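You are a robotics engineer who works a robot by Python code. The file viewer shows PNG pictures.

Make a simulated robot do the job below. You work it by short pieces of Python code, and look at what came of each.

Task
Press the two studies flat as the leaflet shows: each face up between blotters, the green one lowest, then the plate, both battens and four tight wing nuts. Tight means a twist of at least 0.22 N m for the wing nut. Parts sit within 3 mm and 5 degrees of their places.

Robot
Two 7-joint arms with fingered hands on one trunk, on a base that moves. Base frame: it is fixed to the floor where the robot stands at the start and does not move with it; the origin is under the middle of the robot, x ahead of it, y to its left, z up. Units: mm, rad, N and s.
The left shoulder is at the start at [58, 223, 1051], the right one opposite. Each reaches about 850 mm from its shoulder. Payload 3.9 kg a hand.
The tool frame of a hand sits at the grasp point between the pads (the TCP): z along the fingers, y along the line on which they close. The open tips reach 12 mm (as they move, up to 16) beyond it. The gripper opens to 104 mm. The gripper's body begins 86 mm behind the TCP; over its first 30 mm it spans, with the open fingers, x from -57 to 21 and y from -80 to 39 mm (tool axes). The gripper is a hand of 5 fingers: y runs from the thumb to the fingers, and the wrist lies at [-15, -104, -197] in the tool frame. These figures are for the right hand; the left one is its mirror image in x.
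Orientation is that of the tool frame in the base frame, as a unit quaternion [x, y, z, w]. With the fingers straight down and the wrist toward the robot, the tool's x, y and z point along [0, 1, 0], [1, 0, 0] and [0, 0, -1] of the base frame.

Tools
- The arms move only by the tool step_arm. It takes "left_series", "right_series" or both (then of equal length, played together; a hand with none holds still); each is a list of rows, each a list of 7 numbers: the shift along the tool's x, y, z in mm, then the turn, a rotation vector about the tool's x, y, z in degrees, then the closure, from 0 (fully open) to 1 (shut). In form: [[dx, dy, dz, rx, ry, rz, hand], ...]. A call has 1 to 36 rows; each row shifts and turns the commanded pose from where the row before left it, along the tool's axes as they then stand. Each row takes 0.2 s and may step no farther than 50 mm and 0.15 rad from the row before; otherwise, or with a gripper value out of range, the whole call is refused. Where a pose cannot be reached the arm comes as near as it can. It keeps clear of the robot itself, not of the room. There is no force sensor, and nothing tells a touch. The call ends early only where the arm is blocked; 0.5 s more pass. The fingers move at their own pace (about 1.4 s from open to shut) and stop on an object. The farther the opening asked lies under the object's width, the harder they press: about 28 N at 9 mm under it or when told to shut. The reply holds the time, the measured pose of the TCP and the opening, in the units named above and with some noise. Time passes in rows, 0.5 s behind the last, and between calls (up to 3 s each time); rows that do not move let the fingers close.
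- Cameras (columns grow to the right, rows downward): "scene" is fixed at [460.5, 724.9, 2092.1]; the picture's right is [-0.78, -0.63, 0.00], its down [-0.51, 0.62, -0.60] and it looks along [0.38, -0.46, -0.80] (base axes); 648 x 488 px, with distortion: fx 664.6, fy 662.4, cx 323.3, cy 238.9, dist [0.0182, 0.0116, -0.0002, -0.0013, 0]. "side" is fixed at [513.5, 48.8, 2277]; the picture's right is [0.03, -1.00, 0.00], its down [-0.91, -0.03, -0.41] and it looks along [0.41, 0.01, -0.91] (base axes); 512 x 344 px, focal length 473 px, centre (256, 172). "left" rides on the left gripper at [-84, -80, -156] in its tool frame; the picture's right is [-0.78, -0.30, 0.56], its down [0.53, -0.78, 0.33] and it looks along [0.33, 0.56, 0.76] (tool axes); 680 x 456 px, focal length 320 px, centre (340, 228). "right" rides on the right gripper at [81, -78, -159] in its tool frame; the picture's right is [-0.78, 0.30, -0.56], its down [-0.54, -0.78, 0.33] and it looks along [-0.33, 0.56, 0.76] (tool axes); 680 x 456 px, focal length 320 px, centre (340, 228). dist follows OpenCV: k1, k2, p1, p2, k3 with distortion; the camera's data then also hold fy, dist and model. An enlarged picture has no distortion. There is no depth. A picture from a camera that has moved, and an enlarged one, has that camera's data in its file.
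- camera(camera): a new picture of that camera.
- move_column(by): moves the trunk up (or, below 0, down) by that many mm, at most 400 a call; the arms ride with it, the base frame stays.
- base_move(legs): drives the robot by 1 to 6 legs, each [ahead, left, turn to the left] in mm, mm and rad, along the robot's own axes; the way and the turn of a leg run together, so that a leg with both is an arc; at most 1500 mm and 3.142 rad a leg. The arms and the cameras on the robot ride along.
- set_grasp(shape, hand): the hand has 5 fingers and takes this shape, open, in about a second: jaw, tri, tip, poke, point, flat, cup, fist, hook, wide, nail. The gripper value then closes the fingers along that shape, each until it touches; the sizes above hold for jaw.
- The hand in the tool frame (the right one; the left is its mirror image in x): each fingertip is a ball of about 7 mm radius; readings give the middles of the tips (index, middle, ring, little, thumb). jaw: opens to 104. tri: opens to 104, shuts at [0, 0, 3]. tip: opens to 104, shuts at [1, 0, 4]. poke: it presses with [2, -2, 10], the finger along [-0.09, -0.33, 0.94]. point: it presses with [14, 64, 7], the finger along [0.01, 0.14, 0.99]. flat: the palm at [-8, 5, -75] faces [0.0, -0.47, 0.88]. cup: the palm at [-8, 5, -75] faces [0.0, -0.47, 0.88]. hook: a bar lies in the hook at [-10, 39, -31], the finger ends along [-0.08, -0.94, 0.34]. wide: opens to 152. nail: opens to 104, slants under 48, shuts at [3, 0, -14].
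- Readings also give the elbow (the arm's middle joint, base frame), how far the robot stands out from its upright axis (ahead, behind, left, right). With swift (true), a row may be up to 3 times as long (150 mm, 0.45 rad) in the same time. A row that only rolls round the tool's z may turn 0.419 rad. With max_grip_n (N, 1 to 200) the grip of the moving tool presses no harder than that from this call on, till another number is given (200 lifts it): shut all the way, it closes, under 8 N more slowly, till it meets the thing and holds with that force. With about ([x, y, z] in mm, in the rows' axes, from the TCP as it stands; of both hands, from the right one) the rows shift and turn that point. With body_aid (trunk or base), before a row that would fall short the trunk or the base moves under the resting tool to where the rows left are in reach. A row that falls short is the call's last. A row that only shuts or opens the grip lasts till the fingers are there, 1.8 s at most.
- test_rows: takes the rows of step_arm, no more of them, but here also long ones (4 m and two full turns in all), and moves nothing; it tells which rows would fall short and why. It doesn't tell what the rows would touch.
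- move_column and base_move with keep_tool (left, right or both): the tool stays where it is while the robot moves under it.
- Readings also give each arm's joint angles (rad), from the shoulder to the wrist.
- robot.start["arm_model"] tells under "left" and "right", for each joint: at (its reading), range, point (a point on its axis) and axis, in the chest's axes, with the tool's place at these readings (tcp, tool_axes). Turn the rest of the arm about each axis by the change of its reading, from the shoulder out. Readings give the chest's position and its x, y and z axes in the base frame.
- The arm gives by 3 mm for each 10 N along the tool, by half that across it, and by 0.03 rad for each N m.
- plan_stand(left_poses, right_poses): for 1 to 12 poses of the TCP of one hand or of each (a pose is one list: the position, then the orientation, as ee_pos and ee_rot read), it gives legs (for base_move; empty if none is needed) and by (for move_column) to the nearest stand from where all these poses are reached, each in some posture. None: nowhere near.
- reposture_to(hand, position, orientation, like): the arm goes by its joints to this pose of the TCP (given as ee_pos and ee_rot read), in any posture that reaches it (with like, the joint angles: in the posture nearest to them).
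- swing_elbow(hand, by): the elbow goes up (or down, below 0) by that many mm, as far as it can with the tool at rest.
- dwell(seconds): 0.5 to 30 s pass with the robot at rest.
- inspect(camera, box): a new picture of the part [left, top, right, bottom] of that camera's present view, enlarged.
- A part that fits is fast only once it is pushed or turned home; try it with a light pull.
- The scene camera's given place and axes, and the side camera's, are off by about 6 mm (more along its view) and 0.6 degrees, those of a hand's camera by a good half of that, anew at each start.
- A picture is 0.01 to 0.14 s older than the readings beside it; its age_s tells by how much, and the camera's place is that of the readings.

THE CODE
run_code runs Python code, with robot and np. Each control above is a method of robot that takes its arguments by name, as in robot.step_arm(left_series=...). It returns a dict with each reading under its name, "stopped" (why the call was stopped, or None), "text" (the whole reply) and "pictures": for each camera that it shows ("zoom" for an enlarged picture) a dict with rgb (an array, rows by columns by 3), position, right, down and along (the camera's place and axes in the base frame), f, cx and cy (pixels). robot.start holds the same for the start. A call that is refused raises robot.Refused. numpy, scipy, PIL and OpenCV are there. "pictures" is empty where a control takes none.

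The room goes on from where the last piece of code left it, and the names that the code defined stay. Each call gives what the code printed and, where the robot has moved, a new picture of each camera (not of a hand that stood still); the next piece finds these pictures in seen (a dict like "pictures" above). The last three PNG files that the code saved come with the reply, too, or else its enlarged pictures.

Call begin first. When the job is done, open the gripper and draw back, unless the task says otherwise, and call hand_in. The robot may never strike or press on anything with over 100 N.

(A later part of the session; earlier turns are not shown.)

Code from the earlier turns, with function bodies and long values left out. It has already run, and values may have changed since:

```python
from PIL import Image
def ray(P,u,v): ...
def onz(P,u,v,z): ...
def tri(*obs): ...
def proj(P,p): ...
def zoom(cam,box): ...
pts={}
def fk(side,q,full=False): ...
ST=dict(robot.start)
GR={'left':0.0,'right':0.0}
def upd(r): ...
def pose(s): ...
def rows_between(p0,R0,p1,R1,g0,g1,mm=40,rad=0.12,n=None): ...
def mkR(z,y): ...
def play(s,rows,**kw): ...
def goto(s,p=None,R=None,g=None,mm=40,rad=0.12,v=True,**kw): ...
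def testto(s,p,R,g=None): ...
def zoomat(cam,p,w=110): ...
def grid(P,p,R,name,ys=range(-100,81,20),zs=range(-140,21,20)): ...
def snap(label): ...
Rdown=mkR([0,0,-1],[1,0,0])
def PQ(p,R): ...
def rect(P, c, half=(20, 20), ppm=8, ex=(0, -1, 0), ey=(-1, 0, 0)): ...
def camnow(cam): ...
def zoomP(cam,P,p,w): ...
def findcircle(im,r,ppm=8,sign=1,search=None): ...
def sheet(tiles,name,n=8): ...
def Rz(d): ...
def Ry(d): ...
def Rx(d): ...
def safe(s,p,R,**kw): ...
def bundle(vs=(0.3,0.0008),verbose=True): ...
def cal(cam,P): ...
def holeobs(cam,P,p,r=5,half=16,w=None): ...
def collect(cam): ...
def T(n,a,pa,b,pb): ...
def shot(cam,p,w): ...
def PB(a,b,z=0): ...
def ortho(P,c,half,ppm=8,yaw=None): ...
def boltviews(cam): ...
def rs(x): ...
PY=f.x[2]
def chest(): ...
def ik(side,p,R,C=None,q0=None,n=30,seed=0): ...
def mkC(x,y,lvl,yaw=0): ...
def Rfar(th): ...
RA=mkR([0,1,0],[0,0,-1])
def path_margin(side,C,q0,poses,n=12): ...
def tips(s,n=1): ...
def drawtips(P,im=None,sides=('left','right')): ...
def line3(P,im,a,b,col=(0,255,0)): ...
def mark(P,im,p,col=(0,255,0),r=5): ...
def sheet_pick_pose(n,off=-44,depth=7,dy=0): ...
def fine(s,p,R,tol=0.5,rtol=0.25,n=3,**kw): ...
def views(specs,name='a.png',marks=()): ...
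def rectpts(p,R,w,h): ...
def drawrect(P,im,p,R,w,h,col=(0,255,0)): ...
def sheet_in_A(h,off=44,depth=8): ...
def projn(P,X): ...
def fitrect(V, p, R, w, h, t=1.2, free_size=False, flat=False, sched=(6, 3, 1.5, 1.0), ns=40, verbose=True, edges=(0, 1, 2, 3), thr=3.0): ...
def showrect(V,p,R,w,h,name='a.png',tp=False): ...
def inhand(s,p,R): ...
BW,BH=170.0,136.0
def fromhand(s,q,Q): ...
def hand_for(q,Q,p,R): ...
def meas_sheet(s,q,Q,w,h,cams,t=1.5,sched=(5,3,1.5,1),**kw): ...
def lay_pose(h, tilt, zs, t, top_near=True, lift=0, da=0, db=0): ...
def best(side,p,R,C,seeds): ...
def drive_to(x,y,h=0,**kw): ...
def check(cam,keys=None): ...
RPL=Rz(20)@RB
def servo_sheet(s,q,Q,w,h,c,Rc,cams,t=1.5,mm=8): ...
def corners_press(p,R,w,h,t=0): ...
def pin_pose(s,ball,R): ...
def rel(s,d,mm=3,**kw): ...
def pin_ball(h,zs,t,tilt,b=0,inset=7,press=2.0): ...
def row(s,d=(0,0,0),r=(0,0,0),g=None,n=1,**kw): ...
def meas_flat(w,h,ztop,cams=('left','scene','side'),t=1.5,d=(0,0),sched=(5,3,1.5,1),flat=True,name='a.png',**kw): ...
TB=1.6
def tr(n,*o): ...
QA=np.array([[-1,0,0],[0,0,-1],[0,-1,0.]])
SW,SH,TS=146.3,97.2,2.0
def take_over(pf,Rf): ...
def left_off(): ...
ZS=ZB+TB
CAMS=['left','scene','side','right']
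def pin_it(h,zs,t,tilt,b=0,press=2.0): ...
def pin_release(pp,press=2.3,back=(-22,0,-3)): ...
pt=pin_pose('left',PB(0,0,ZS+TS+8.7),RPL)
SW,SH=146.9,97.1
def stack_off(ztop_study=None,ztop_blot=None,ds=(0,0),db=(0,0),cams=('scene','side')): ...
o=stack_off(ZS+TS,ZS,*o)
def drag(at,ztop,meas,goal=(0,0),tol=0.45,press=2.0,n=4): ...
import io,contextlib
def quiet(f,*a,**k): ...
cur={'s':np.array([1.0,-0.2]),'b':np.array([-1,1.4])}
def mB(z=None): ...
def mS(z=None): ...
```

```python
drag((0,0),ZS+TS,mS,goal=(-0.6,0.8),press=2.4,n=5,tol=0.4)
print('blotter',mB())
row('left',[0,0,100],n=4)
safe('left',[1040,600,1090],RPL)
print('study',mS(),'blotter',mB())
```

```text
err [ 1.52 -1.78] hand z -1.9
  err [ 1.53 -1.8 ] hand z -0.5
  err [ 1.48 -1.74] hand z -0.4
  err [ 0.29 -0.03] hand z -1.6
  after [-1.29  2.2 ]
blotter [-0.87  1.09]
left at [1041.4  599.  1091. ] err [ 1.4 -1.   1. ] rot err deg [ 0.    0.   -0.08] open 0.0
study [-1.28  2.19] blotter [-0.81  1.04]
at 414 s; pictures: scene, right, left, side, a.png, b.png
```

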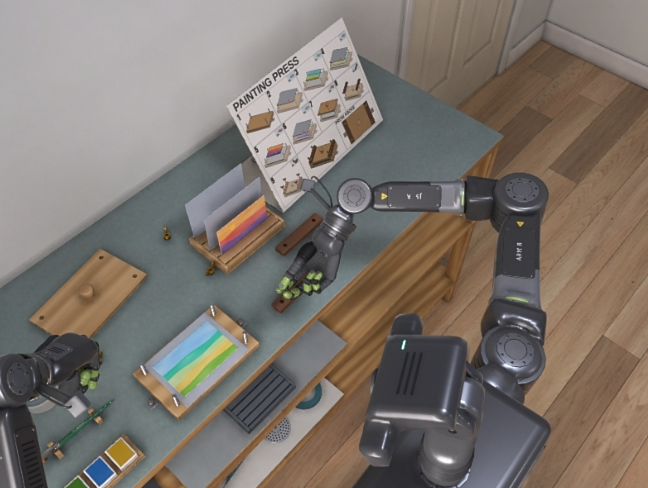

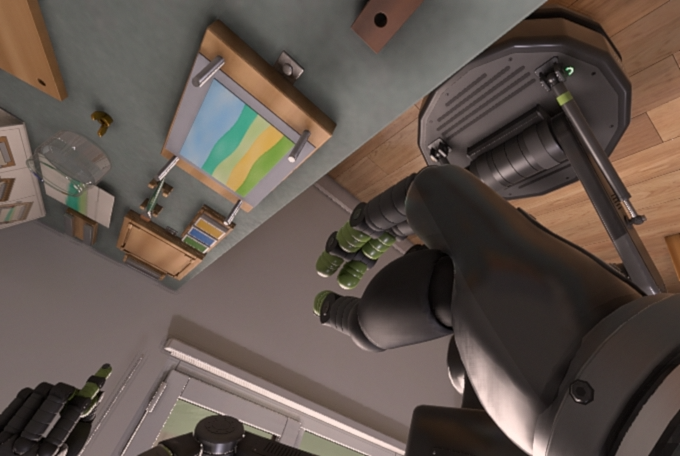

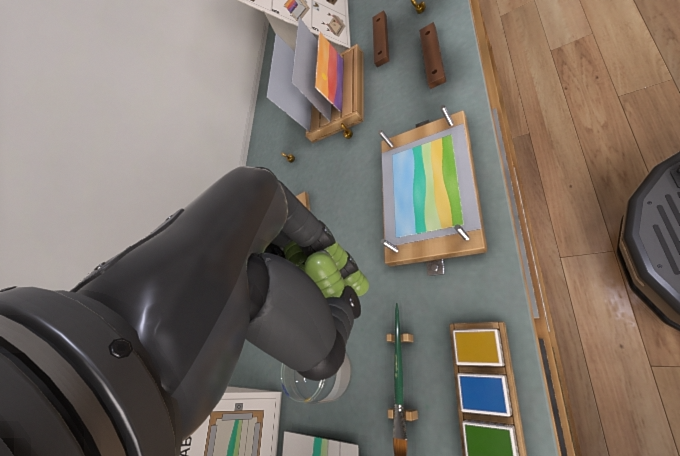

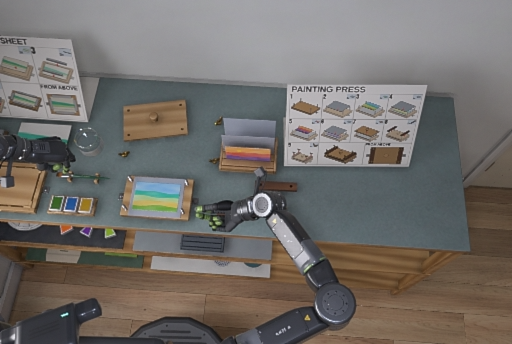

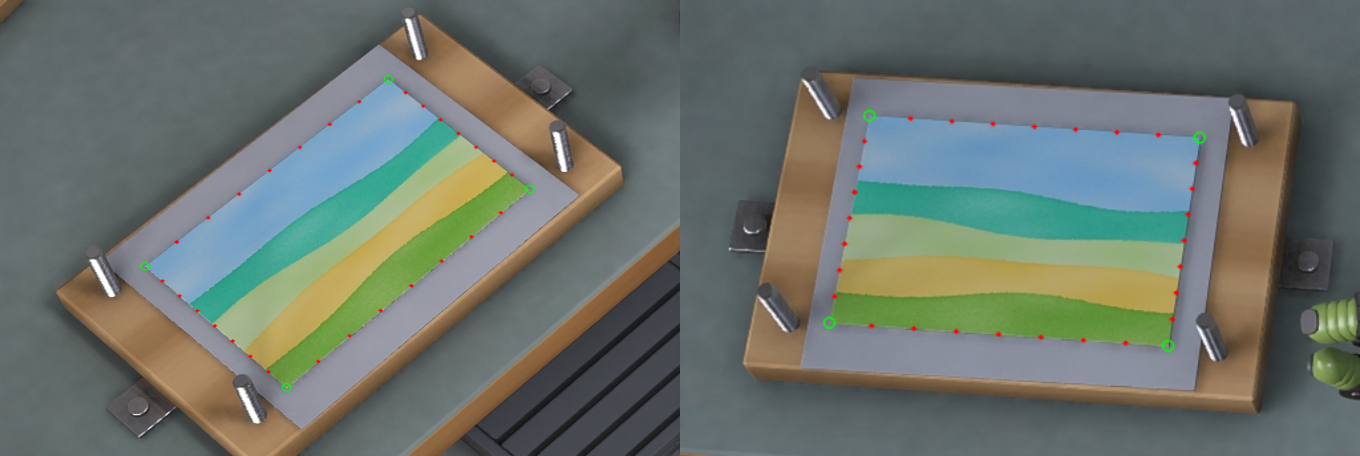

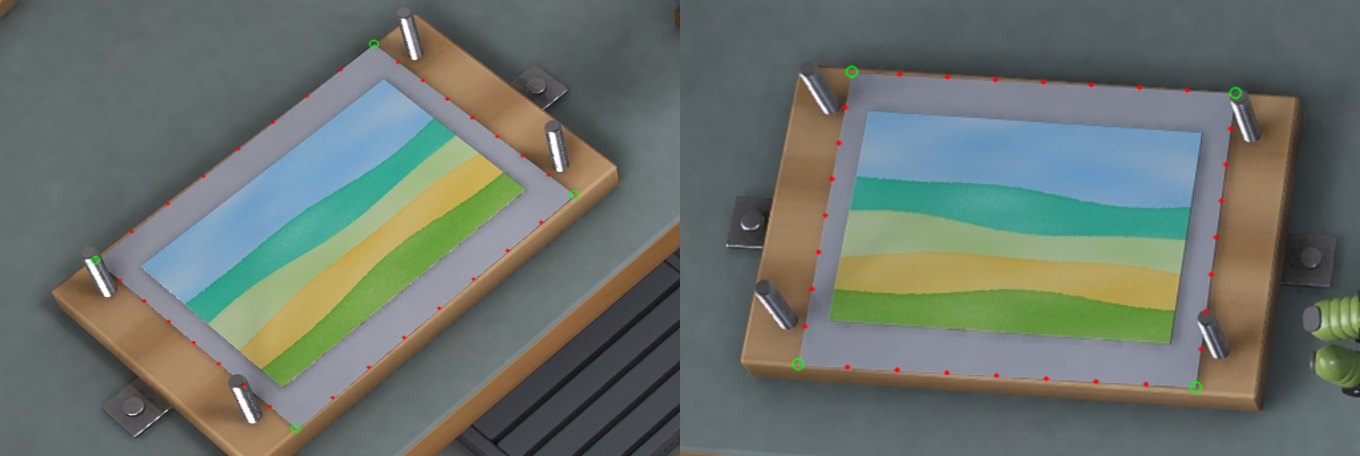

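```python
def peck(at,ztop,meas,goal=(0,0),tol=0.6,press=2.0,n=4,gain=1.0):
    pt=pin_pose('left',PB(*at,ztop+8.7),RPL)
    p,_=pose('left')
    if np.linalg.norm((p-pt)[:2])>8: goto('left',[p[0],p[1],max(p[2],pt[2]+12)],RPL,v=False);goto('left',pt+[0,0,50],RPL,mm=25,v=False)
    goto('left',pt+[0,0,5],RPL,mm=10,v=False)
    for i in range(n):
        m=meas();e=np.array(goal)-m;print('  off',m)
        if np.linalg.norm(e)<tol: return
        e=e*gain*min(1,3/np.linalg.norm(e));p,R=pose('left');dz=pt[2]-press-p[2]
        d=lambda v:[*map(float,R.T@np.array(v,float)),0,0,0,GR['left']]
        w=Rz(PY)@[*e,0]
        play('left',[d([0,0,dz/2])]*2+[d([0,0,0])]*2+[d(w/2)]*2+[d([0,0,0])]*2+[d([0,0,-dz/2])]*2+[d(-w)])
    print('  off',meas())
peck((0,0),ZS+TS,mS,n=5)
print('blotter',mB())
```

```text
off [-1.3   2.21]
  off [-1.24  2.17]
  off [-0.79  1.46]
  off [-0.48  1.5 ]
  off [-0.24  0.84]
  off [ 0.22 -0.  ]
blotter [-0.77  0.97]
at 432 s; pictures: scene, right, left, side, a.png, b.png
```

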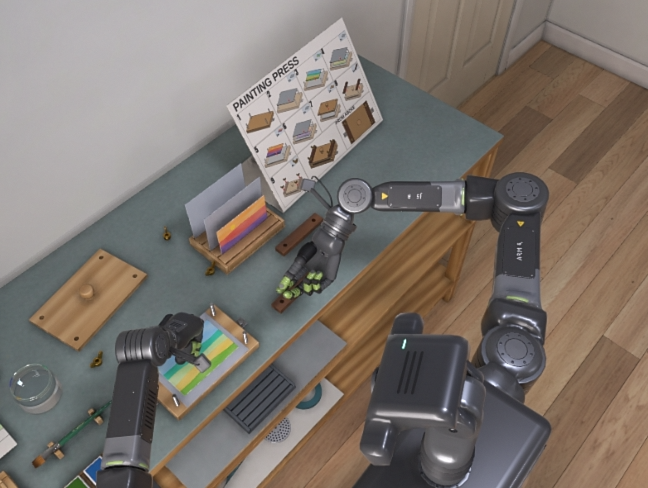

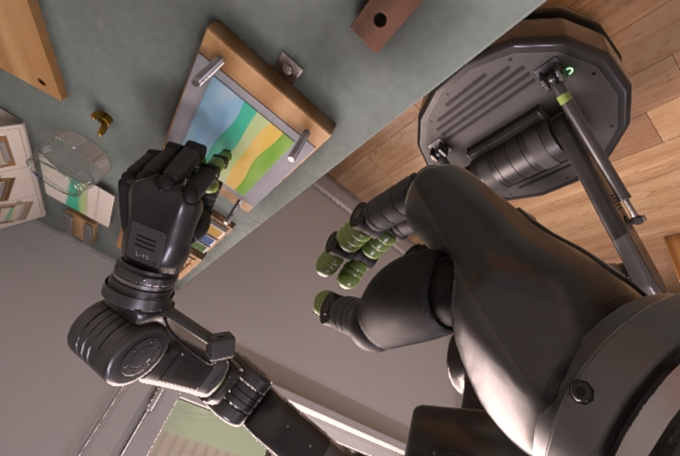

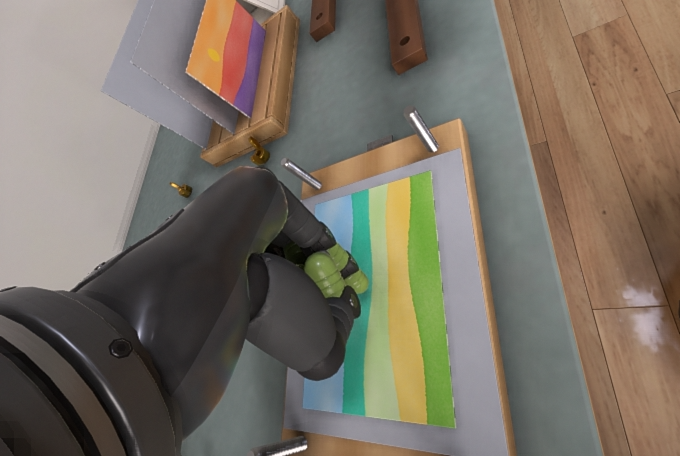

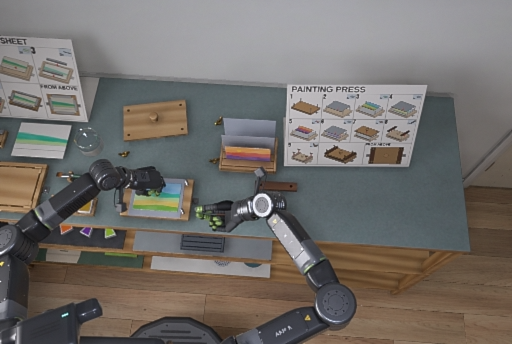

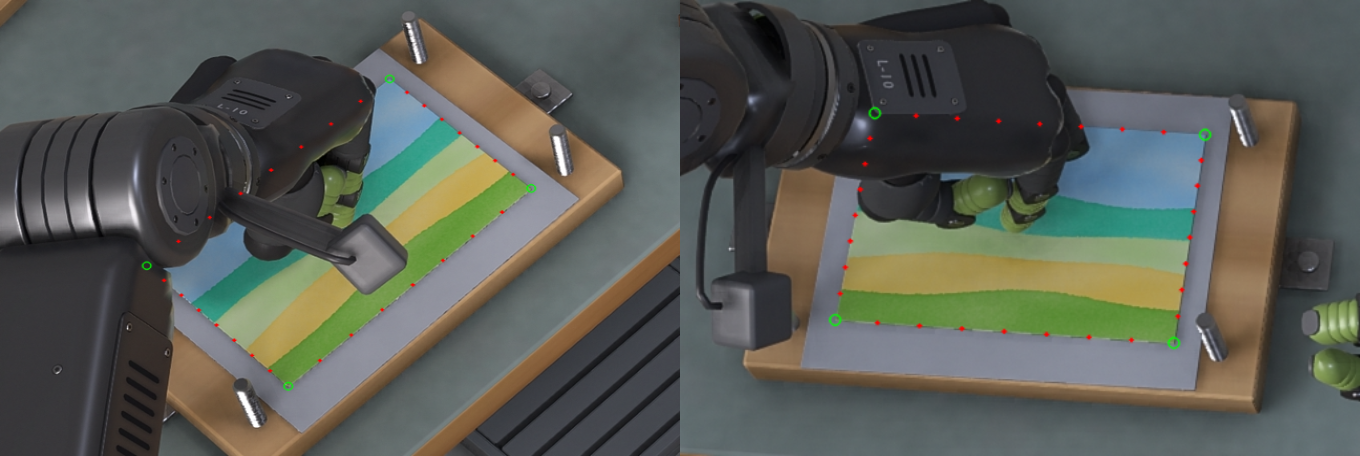

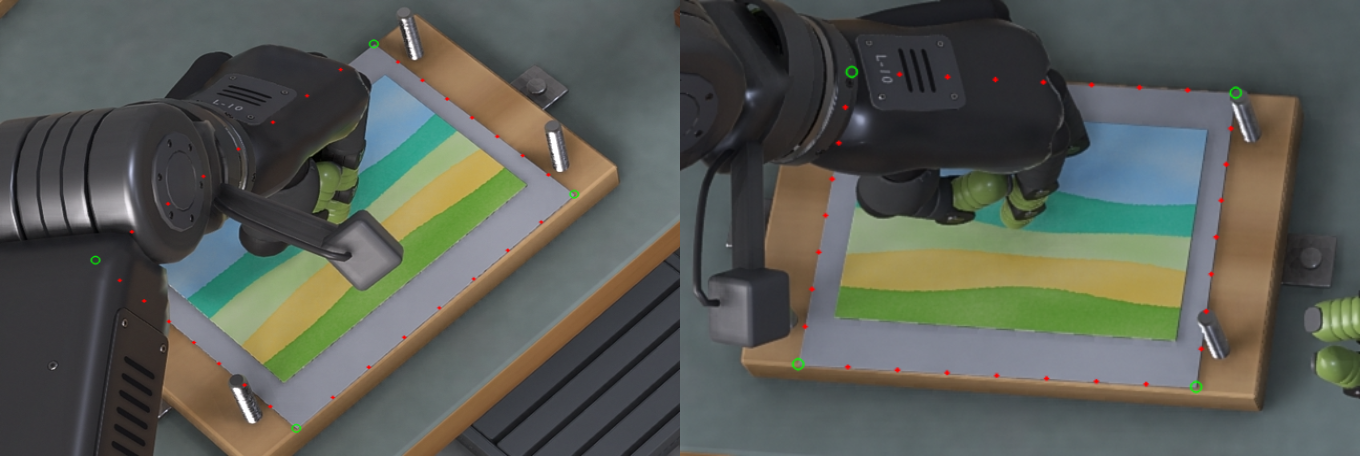

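```python
row('left',[0,0,100],n=4)
safe('left',[1040,620,1090],RPL)
print('study',mS(),'blotter',mB())
safe('right',[950,220,1090],Rdown,mm=30)
play('right',[[0,0,0,0,0,0,0.88]])
drive_to(575,250)
def rack_meas(n,w,h):
    a,b=pts[n+' tl'],pts[n+' tr'];ex=(b-a)/np.linalg.norm(b-a);R=np.column_stack([ex,[0,0,1],np.cross(ex,[0,0,1])])
    return (a+b)/2-[0,0,h/2],R
A1=shot('scene',[1240,100,930],130);A2=shot('right',[1230,100,930],300);A3=shot('side',[1240,100,930],86)
for i,a in enumerate((A1,A2,A3)):
    im=a['rgb'].copy()
    for n in['r','b1','b3']:
        mark(a,im,pts[n+' tl']);mark(a,im,pts[n+' tr'])
    Image.fromarray(im).save('abc'[i]+'.png')
```

```text
left at [1043.2  620.7 1087.6] err [ 3.2  0.7 -2.4] rot err deg [-0.11 -0.02  0.04] open 0.0
study [ 0.21 -0.03] blotter [-0.75  0.95]
right at [ 949.6  219.6 1090.6] err [-0.4 -0.4  0.6] rot err deg [ 0.24 -0.08 -0.16] open 6.9
robot [578.8, 251.6, 0.004] chest [565.3, 249.9, 1143.9]
at 442 s; pictures: scene, right, left, side, a.png, b.png, c.png
```

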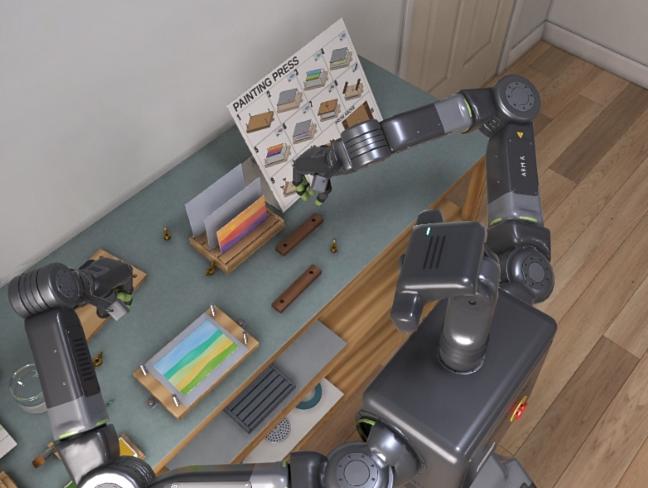

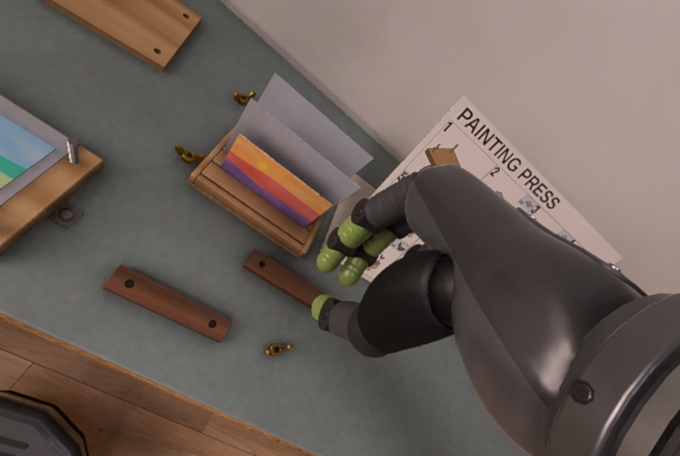

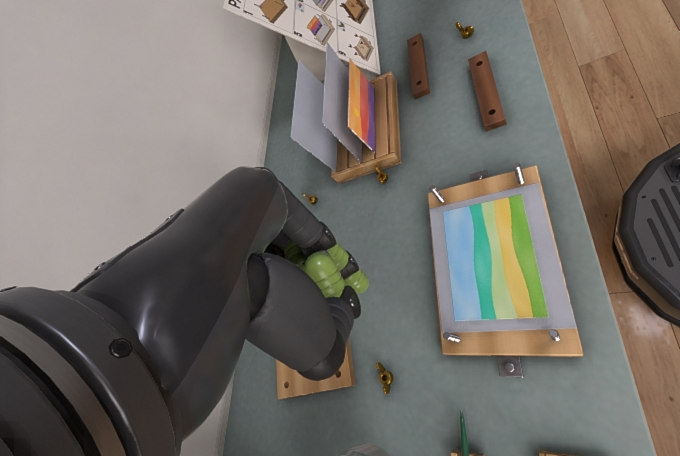

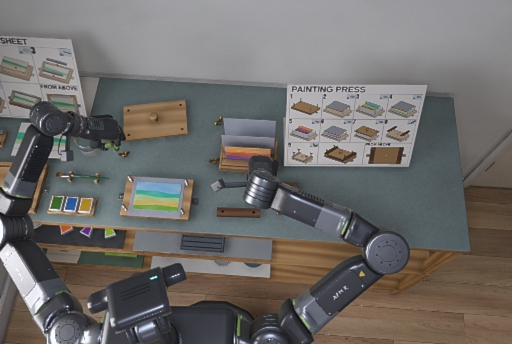

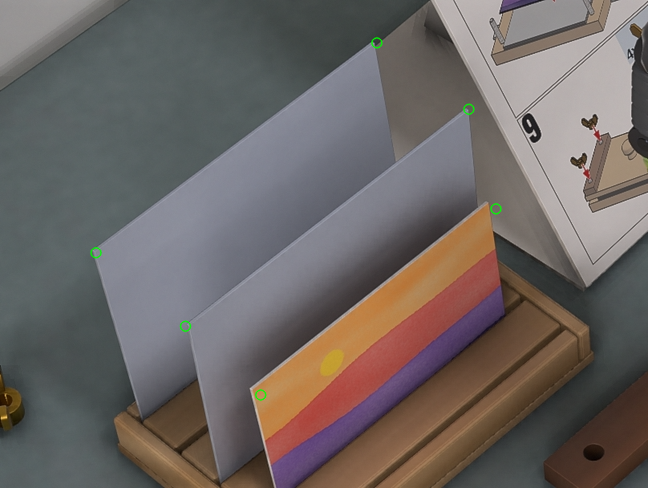

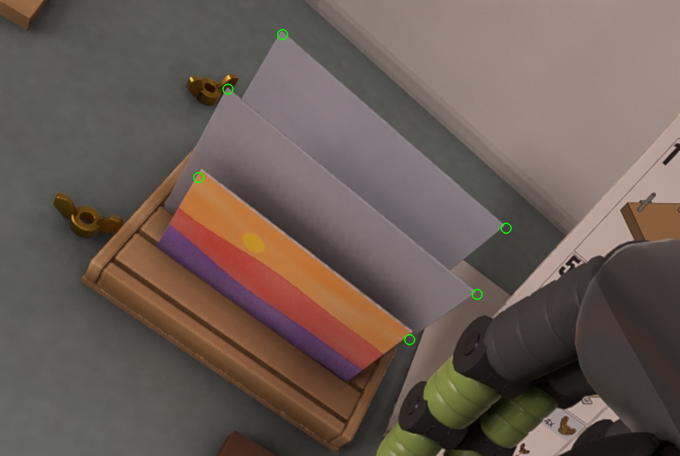

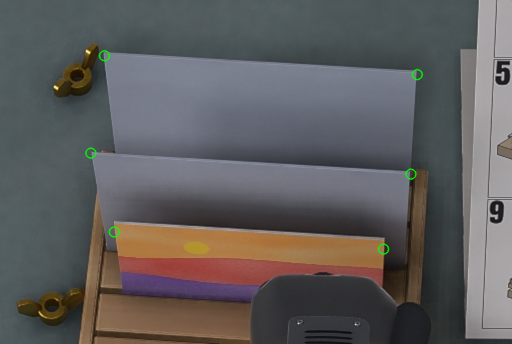

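```python
tr('r tl',(A1,(251,388)),(A2,(202,170)),(A3,(115,222)));tr('r tr',(A1,(486,203)),(A2,(411,331)),(A3,(384,238)))
tr('b1 tl',(A1,(188,325)),(A2,(229,89)),(A3,(92,153)));tr('b1 tr',(A1,(468,110)),(A2,(477,294)),(A3,(410,173)))
tr('b3 tl',(A1,(95,251)),(A2,(282,32)),(A3,(105,53)));tr('b3 tr',(A1,(375,42)),(A2,(505,227)),(A3,(417,71)))
def pick_sheet(s,n,depth,dy=0):
    pk,Rk=sheet_pick_pose(n,off=0,depth=depth,dy=dy)
    assert safe(s,pk+[-20,0,70],Rk,mm=25)
    goto(s,pk+[0,0,22],Rk,mm=15)
    goto(s,pk,Rk,mm=6)
    e=pose(s)[0]-pk
    if abs(e[2])>0.8: row(s,[0,0,-e[2]]);print(pose(s)[0]-pk)
    return pk,Rk
pk,Rk=pick_sheet('right','b1',6.5)
views([('right',pk,250),('left',pk,120)])
```

```text
r tl [1210.82  176.56  923.12] [0.13, 0.58, 0.47] was [1205.13  176.42  923.15]
r tr [1205.17   30.2   921.32] [0.51, 0.58, 0.33] was [1198.19   30.39  922.78]
b1 tl [1232.08  187.09  961.54] [0.37, 0.25, 0.19] was [1232.99  187.92  960.49]
b1 tr [1223.87   17.12  961.19] [0.39, 0.38, 0.29] was [1223.59   17.04  961.52]
b3 tl [1293.58  183.92  961.55] [0.34, 0.67, 0.66] was [1292.96  183.91  960.9 ]
b3 tr [1285.94   13.96  961.35] [0.55, 0.33, 0.61] was [1283.88   14.21  962.6 ]
right at [1207.8  102.7 1028. ] err [-0.17  0.59 -0.37] rot err deg [-0.08  0.08  0.25] open 11.6
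right at [1228.1  101.1  980.7] err [ 0.13 -1.01  0.33] rot err deg [0.   0.   0.01] open 11.6
right at [1228.2  104.1  957.3] err [ 0.23  1.99 -1.07] rot err deg [0.   0.   0.01] open 11.6
[0.33 0.09 2.13]
at 448 s; pictures: scene, right, side, a.png
```

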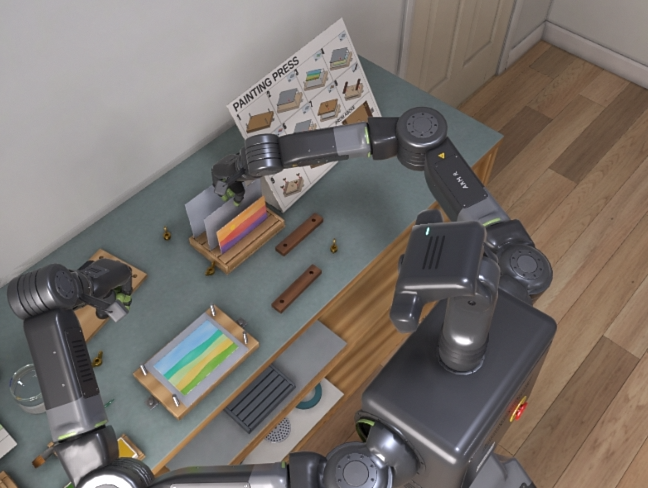

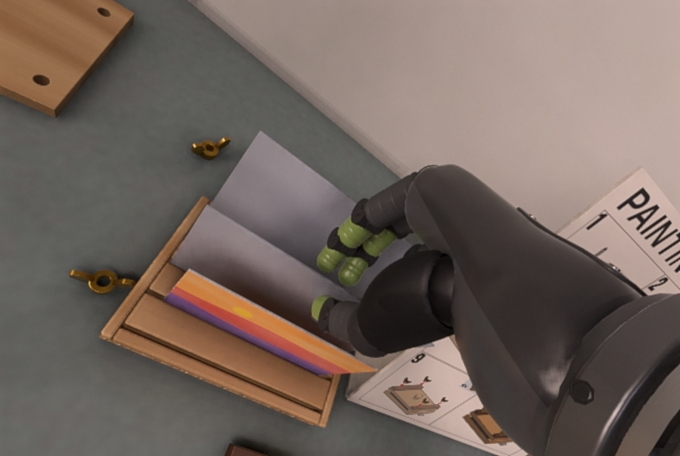

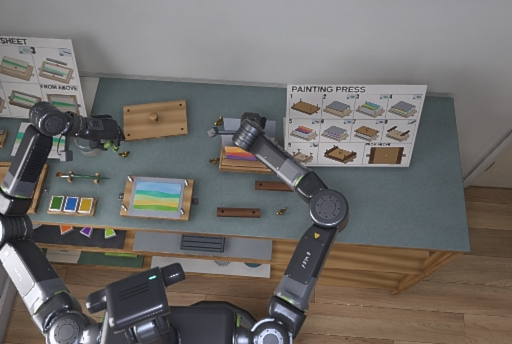

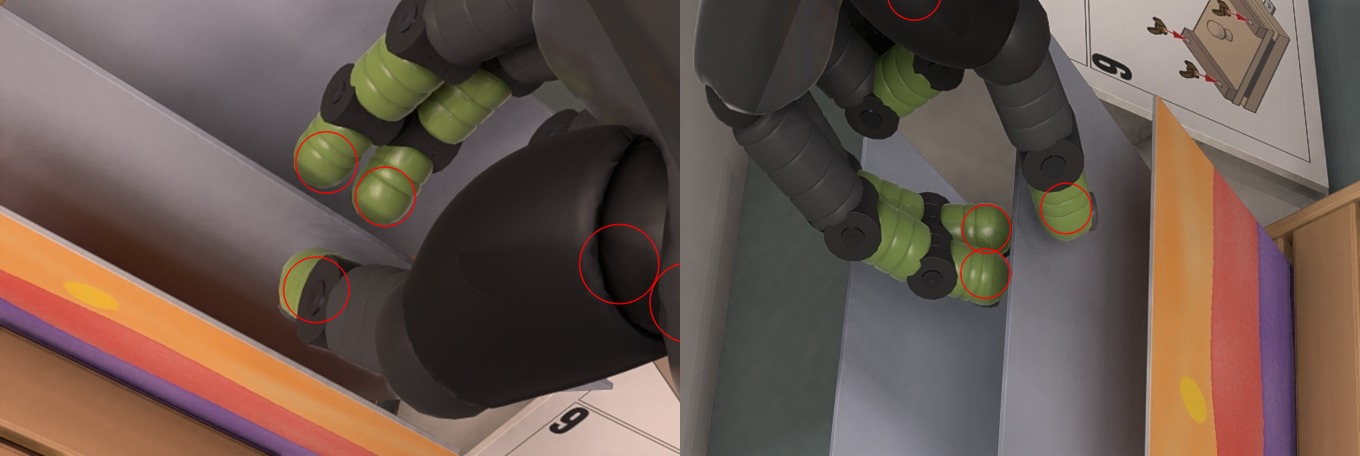

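```python
row('right',[0,0,-1.8]);e=pose('right')[0]-pk;print(e)
if e[2]>1.0: row('right',[0,0,-1.0]);e=pose('right')[0]-pk;print(e)
play('right',[[0,0,0,0,0,0,1.0]],max_grip_n=15)
upd(robot.dwell(seconds=0.5));print(ST['right_opening'],ST['right_fingertips'],pose('right')[0]-pk)
row('right',[0,0,40],n=5)
views([('scene',[1240,100,920],160),('right',pk+[0,30,0],400)],'b.png')
```

```text
[ 1.03  0.89 -0.87]
0.0 [[8.1, 5.6, 3.8], [-8.6, 6.1, 3.3], [-25.2, -6.0, -64.2], [-37.1, -5.8, -70.1], [0.1, -5.7, 2.6]] [ 1.03  1.09 -0.77]
at 452 s; pictures: scene, right, side, b.png
```

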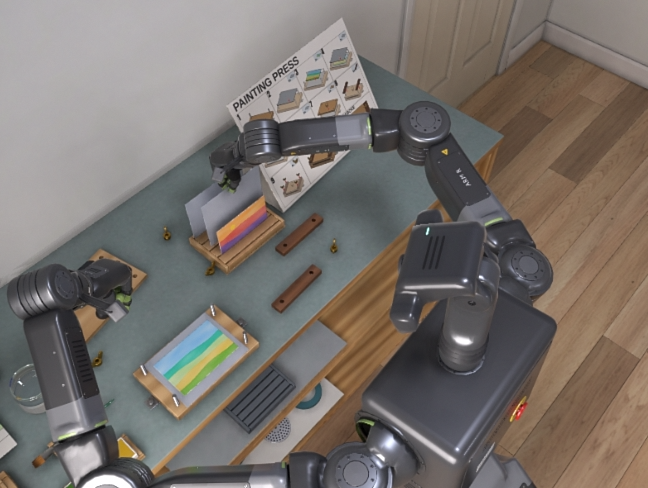

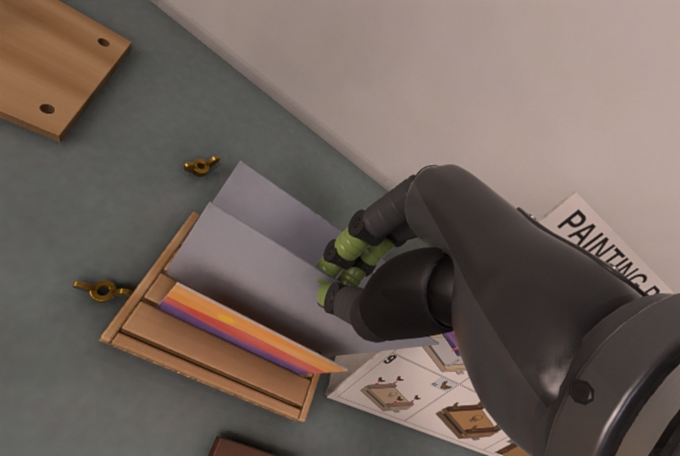

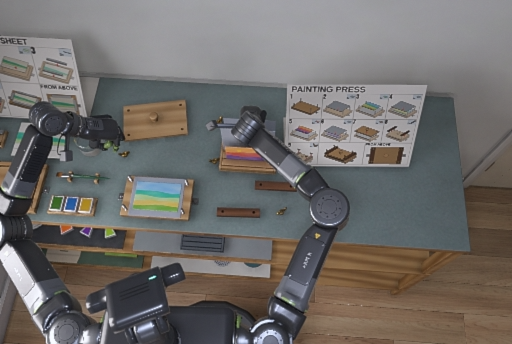

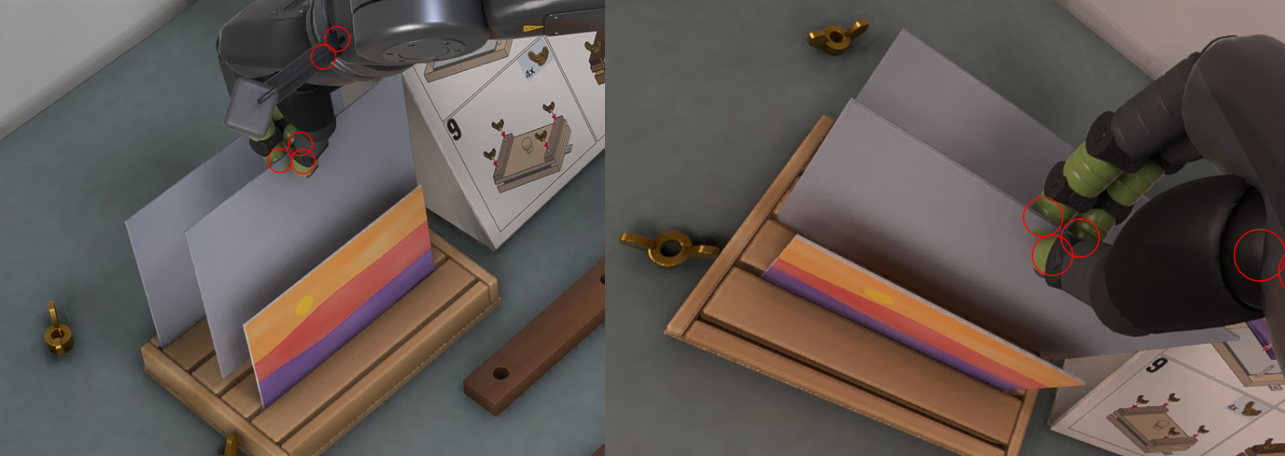

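```python
def carry_to_lay():
    row('right',[0,0,90],n=4)
    assert safe('right',[1060,130,1090],Rk,mm=25)
    assert safe('right',[1020,150,1010],RA,mm=20,rad=0.1)
    drive_to(505,400)
carry_to_lay()
q=np.array([0,-4,3.5-7.3+BH/2]);Q=Rx(3)@QA
pf,Rf,q,Q,V=meas_sheet('right',q,Q,BW,BH,['scene','right','side'],t=TB,sched=(8,5,3,1.5,1));print(q,Q.round(3))
c,Rc=lay_pose(BH,17,ZS,TB,lift=70,da=0.4);pa,Ra=hand_for(q,Q,c,Rc)
assert safe('right',pa+[0,0,25],Ra,mm=20,rad=0.1)
safe('left',PB(90,120,990),RPL,mm=30)
for lift in (55,25,4):
    c,Rc=lay_pose(BH,17,ZS,TB,lift=lift,da=0.4)
    pf,Rf,q,Q=servo_sheet('right',q,Q,BW,BH,c,Rc,CAMS,t=TB)
print(corners_press(pf,Rf,BW,BH,TB))
```

```text
right at [1058.8  129.9 1092. ] err [-1.2 -0.1  2. ] rot err deg [ 0.32 -0.01 -0.47] open 0.0
right at [1019.7  150.7 1007.2] err [-0.3  0.7 -2.8] rot err deg [-0.16  0.    0.49] open 0.0
robot [498.8, 395.6, 0.002] chest [490.5, 397.8, 1146.9]
fit [ 945.01  362.28 1010.73] size 170.0 136.0 inliers [[39, 40, 37, 38], [40, 35, 24, 40], [38, 31, 36, 40]] med 0.12
[-1.31 -2.   64.48] [[-1.   -0.   -0.05]
 [ 0.05  0.03 -1.  ]
 [ 0.   -1.   -0.03]]
right at [1006.2  398.9  976.4] err [-0.71  2.14  0.  ] rot err deg [ 0.28 -0.14  0.14] open 0.0
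left at [1158.8  509.8  988.3] err [-1.62 -1.17 -1.7 ] rot err deg [ 0.21  0.15 -0.19] open 0.0
fit [1068.28  392.62  917.18] size 170.0 136.0 inliers [[1, 0, 36, 0], [40, 39, 32, 40], [40, 36, 32, 11], [13, 37, 9, 40]] med 0.14
  hand err [ 0.69 -0.36 -1.7 ] sheet err (a,b,z) [-0.24 -2.6  -0.54] rot [-3.46  0.53 -0.32]
fit [1068.33  396.11  888.76] size 170.0 136.0 inliers [[6, 3, 34, 0], [40, 29, 36, 38], [40, 39, 31, 40], [1, 24, 3, 2]] med 0.15
  hand err [-1.04  1.2   1.61] sheet err (a,b,z) [-0.36  0.89  1.05] rot [ 0.39 -0.1  -0.49]
fit [1068.74  395.31  867.01] size 170.0 136.0 inliers [[2, 1, 32, 0], [40, 31, 38, 40], [40, 40, 28, 38], [0, 19, 1, 36]] med 0.13
  hand err [0.46 0.71 1.04] sheet err (a,b,z) [0.09 0.11 0.3 ] rot [ 0.28 -0.06 -0.09]
[[ 68.39 -84.88 845.25]
 [ 68.64  85.12 846.08]
 [-61.46  85.12 885.71]
 [-61.71 -84.88 884.88]]
at 476 s; pictures: scene, right, left, side, a.png
```

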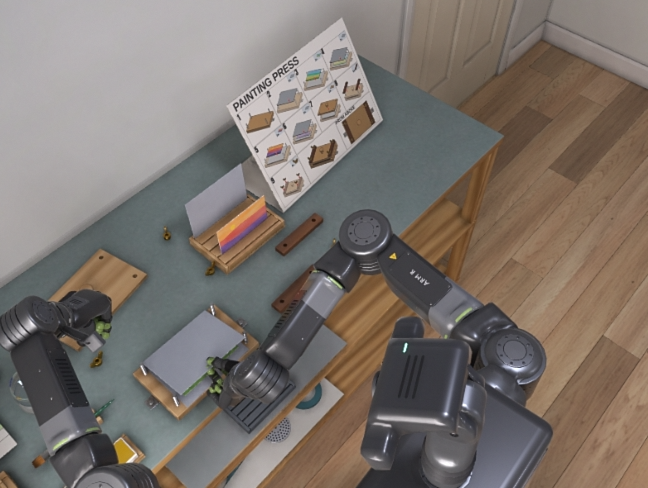

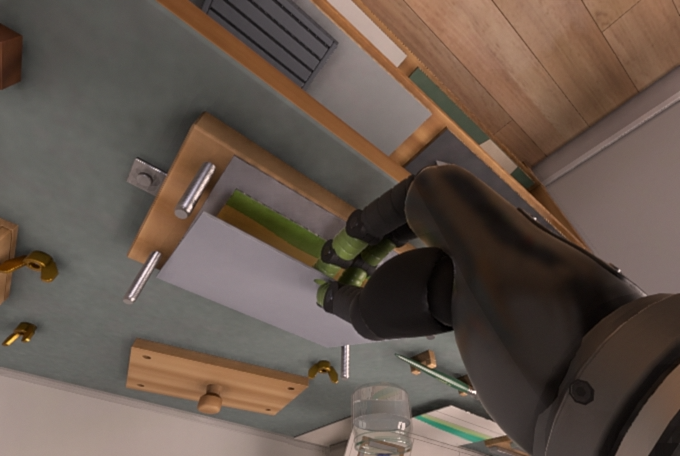

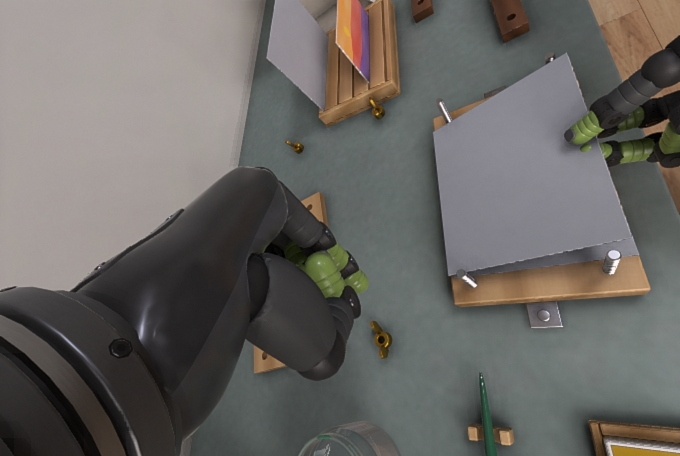

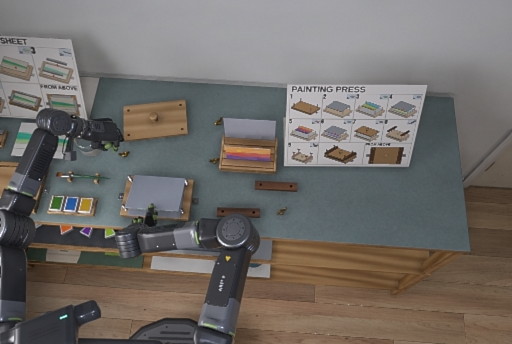

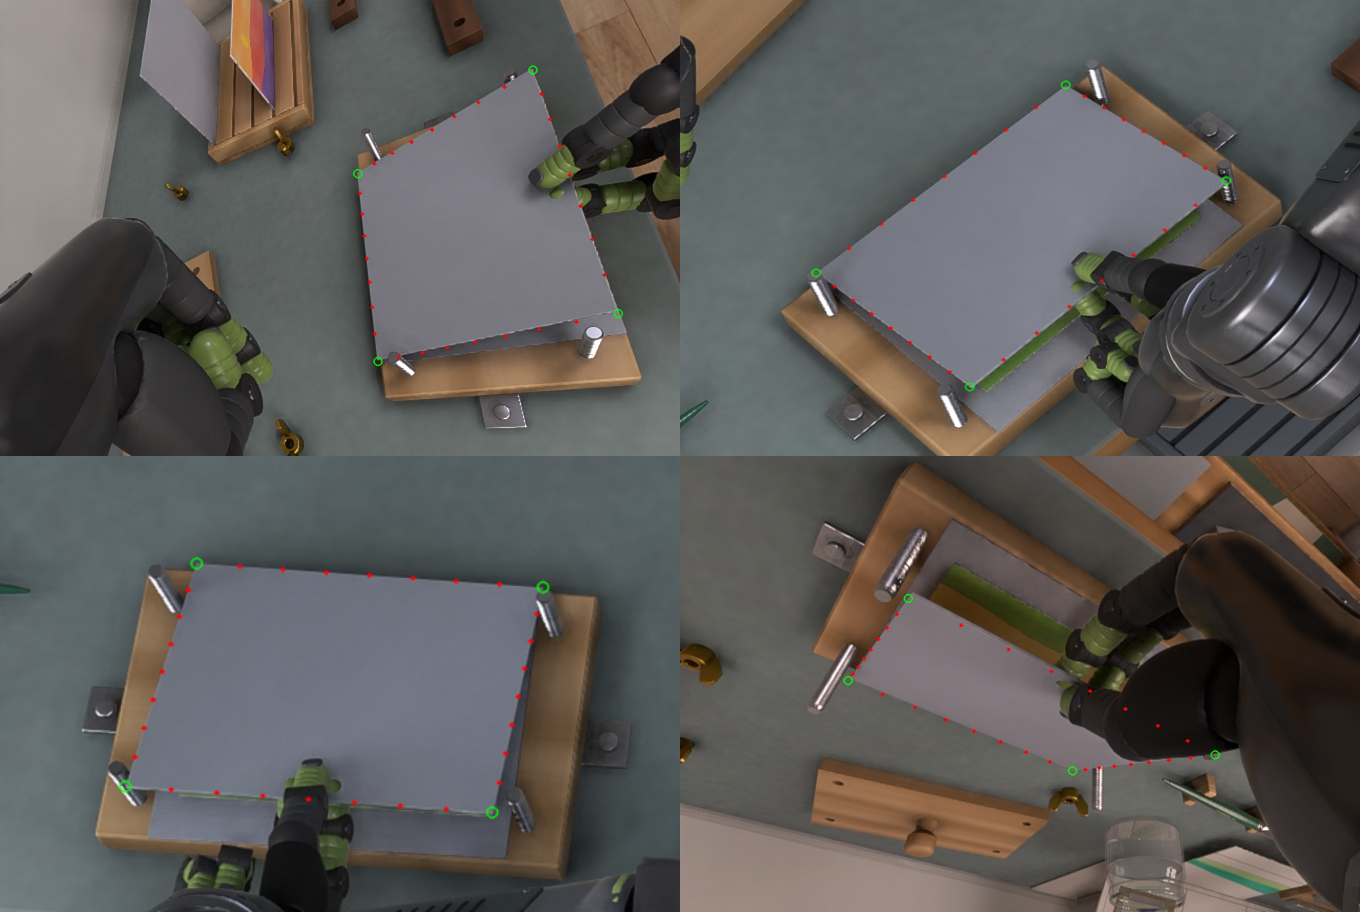

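```python
row('right',[0,0,-4.8],n=3)
pf,Rf,q,Q,V=meas_sheet('right',q,Q,BW,BH,['scene','side'],t=TB,sched=(3,1.5,1));print(corners_press(pf,Rf,BW,BH,TB),np.degrees(np.arcsin(Rf[2,1])),q)
views([('left',PB(68,80,843),115)],'b.png')
```

```text
fit [1069.29  395.25  863.61] size 170.0 136.0 inliers [[40, 37, 38, 40], [40, 40, 27, 38]] med 0.08
[[ 69.69 -84.12 841.05]
 [ 68.78  85.84 844.6 ]
 [-61.64  84.34 883.11]
 [-60.74 -85.62 879.56]] 16.447188168015778 [ 0.01 -2.9  62.92]
at 477 s; pictures: scene, right, side, a.png, b.png
```

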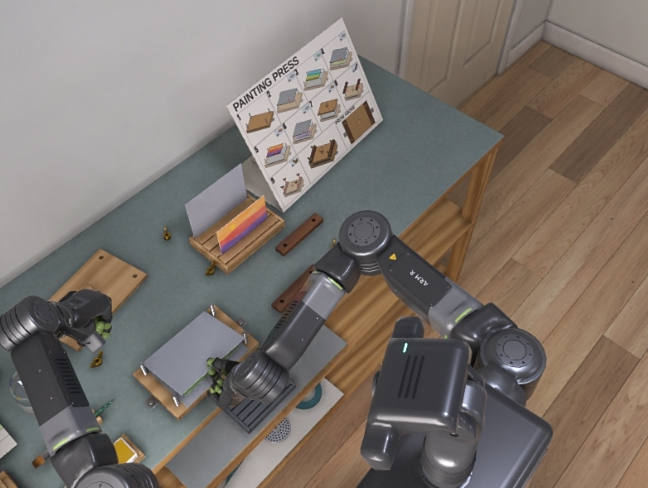

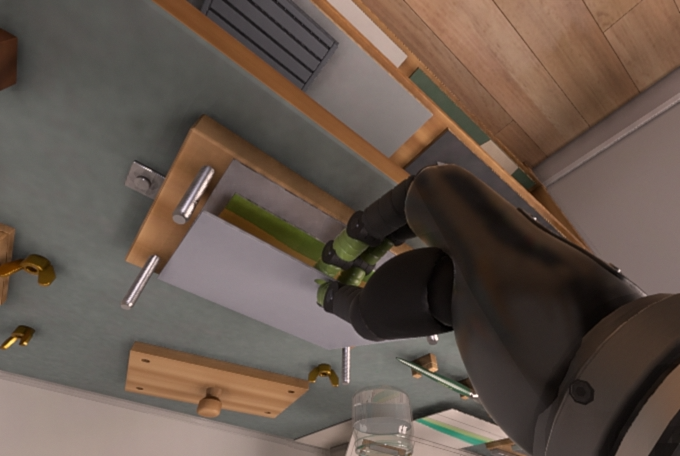

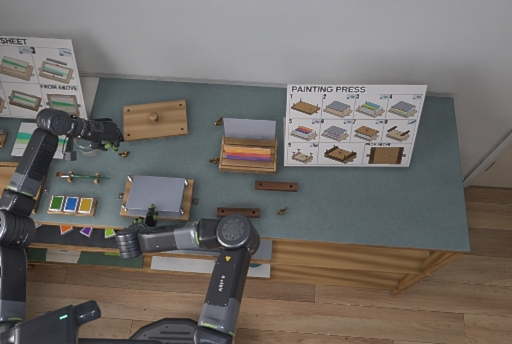

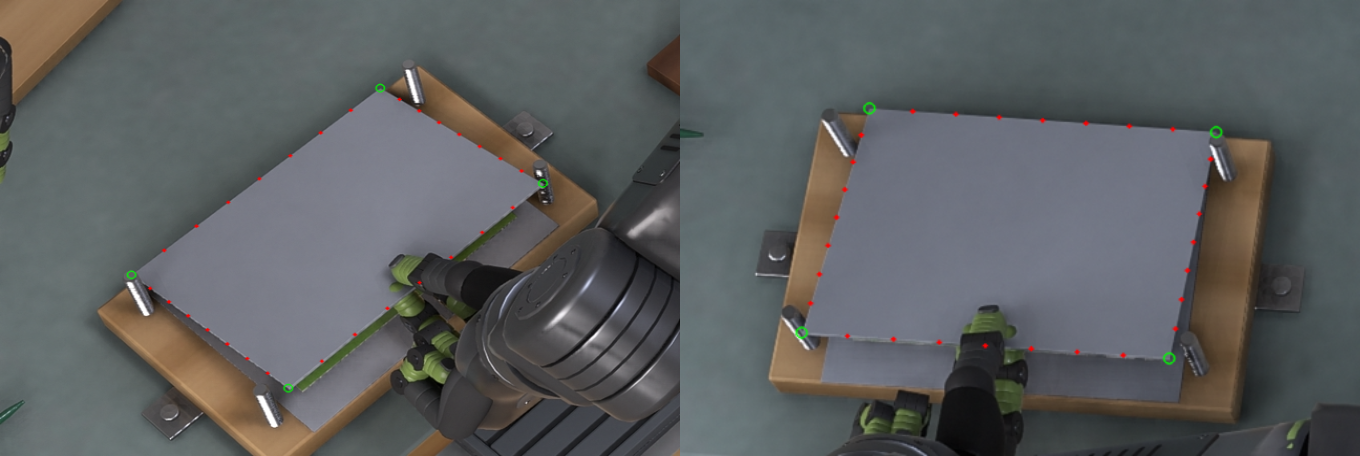

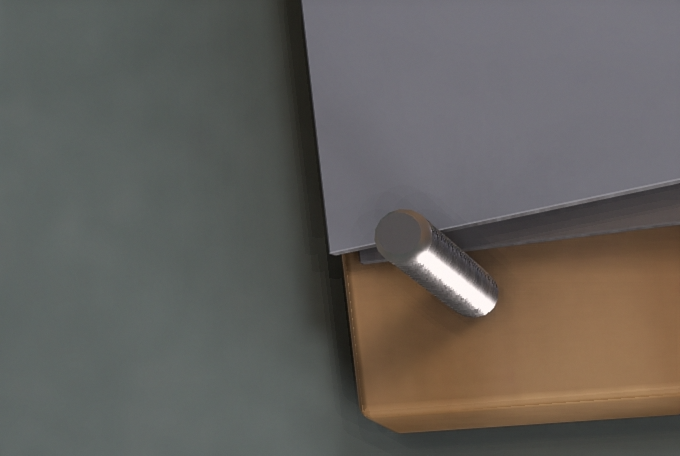

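```python
row('right',Rz(PY)@[-1.2,0,-0.5],n=1)
pf,Rf,q,Q,V=meas_sheet('right',q,Q,BW,BH,['scene','side'],t=TB,sched=(3,1.5,1));print(corners_press(pf,Rf,BW,BH,TB))
```

```text
fit [1068.81  395.33  863.06] size 170.0 136.0 inliers [[40, 37, 37, 40], [40, 40, 36, 37]] med 0.07
[[ 69.7  -83.81 840.99]
 [ 68.04  86.15 844.28]
 [-62.59  84.13 882.05]
 [-60.93 -85.83 878.76]]
at 477 s; pictures: scene, side, a.png
```

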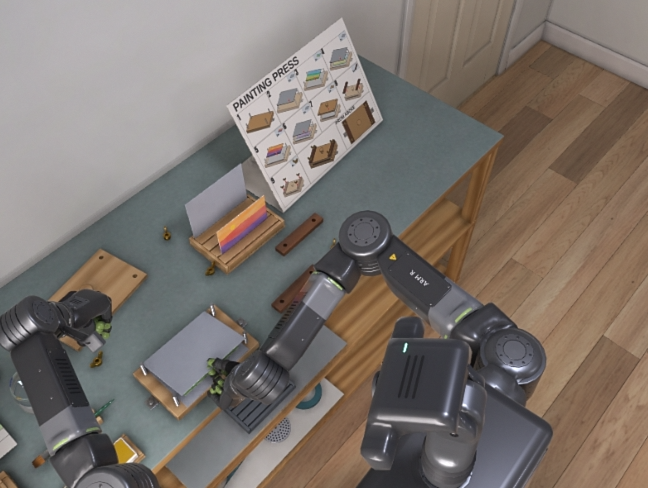

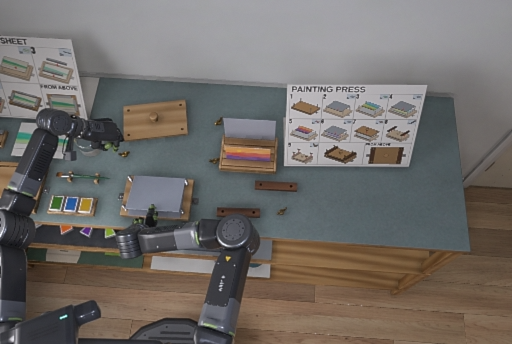

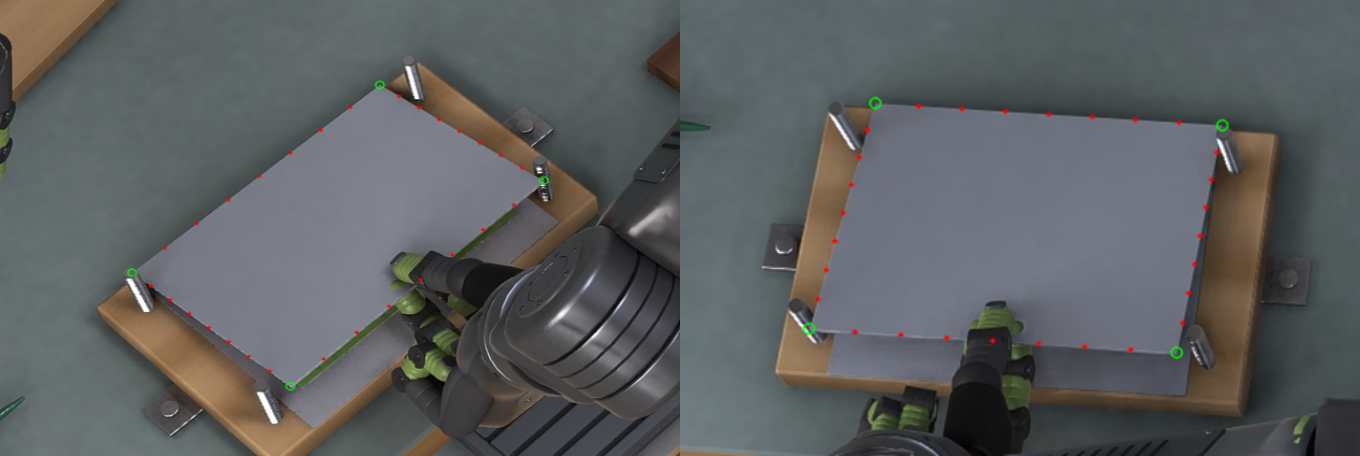

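```python
row('right',g=0.925);print(ST['right_opening'])
pf,Rf,q,Q,V=meas_sheet('right',q,Q,BW,BH,['scene','side'],t=TB,sched=(5,3,1.5,1));print(corners_press(pf,Rf,BW,BH,TB))
row('right',Rz(PY)@[-40,0,-5],n=1)
row('right',Rz(PY)@[-20,0,40],n=2)
Z2=ZS+TS+TB
p_,R_,V=meas_flat(BW,BH,Z2,cams=['scene','side'],t=0,sched=(5,3,1.5,1))
```

```text
6.7
fit [1068.33  395.36  860.9 ] size 170.0 136.0 inliers [[40, 36, 35, 40], [40, 40, 32, 37]] med 0.08
[[ 69.6  -84.07 841.06]
 [ 67.46  85.92 840.79]
 [-63.44  84.33 877.66]
 [-61.3  -85.65 877.93]]
fit [1066.53  395.44  844.9 ] size 170.0 136.0 inliers [[40, 37, 40, 40], [40, 40, 40, 34]] med 0.08
offset (a,b,z) [  1.71   0.13 844.9 ] rot [0.   0.   0.63]
at 480 s; pictures: scene, right, side, a.png
```

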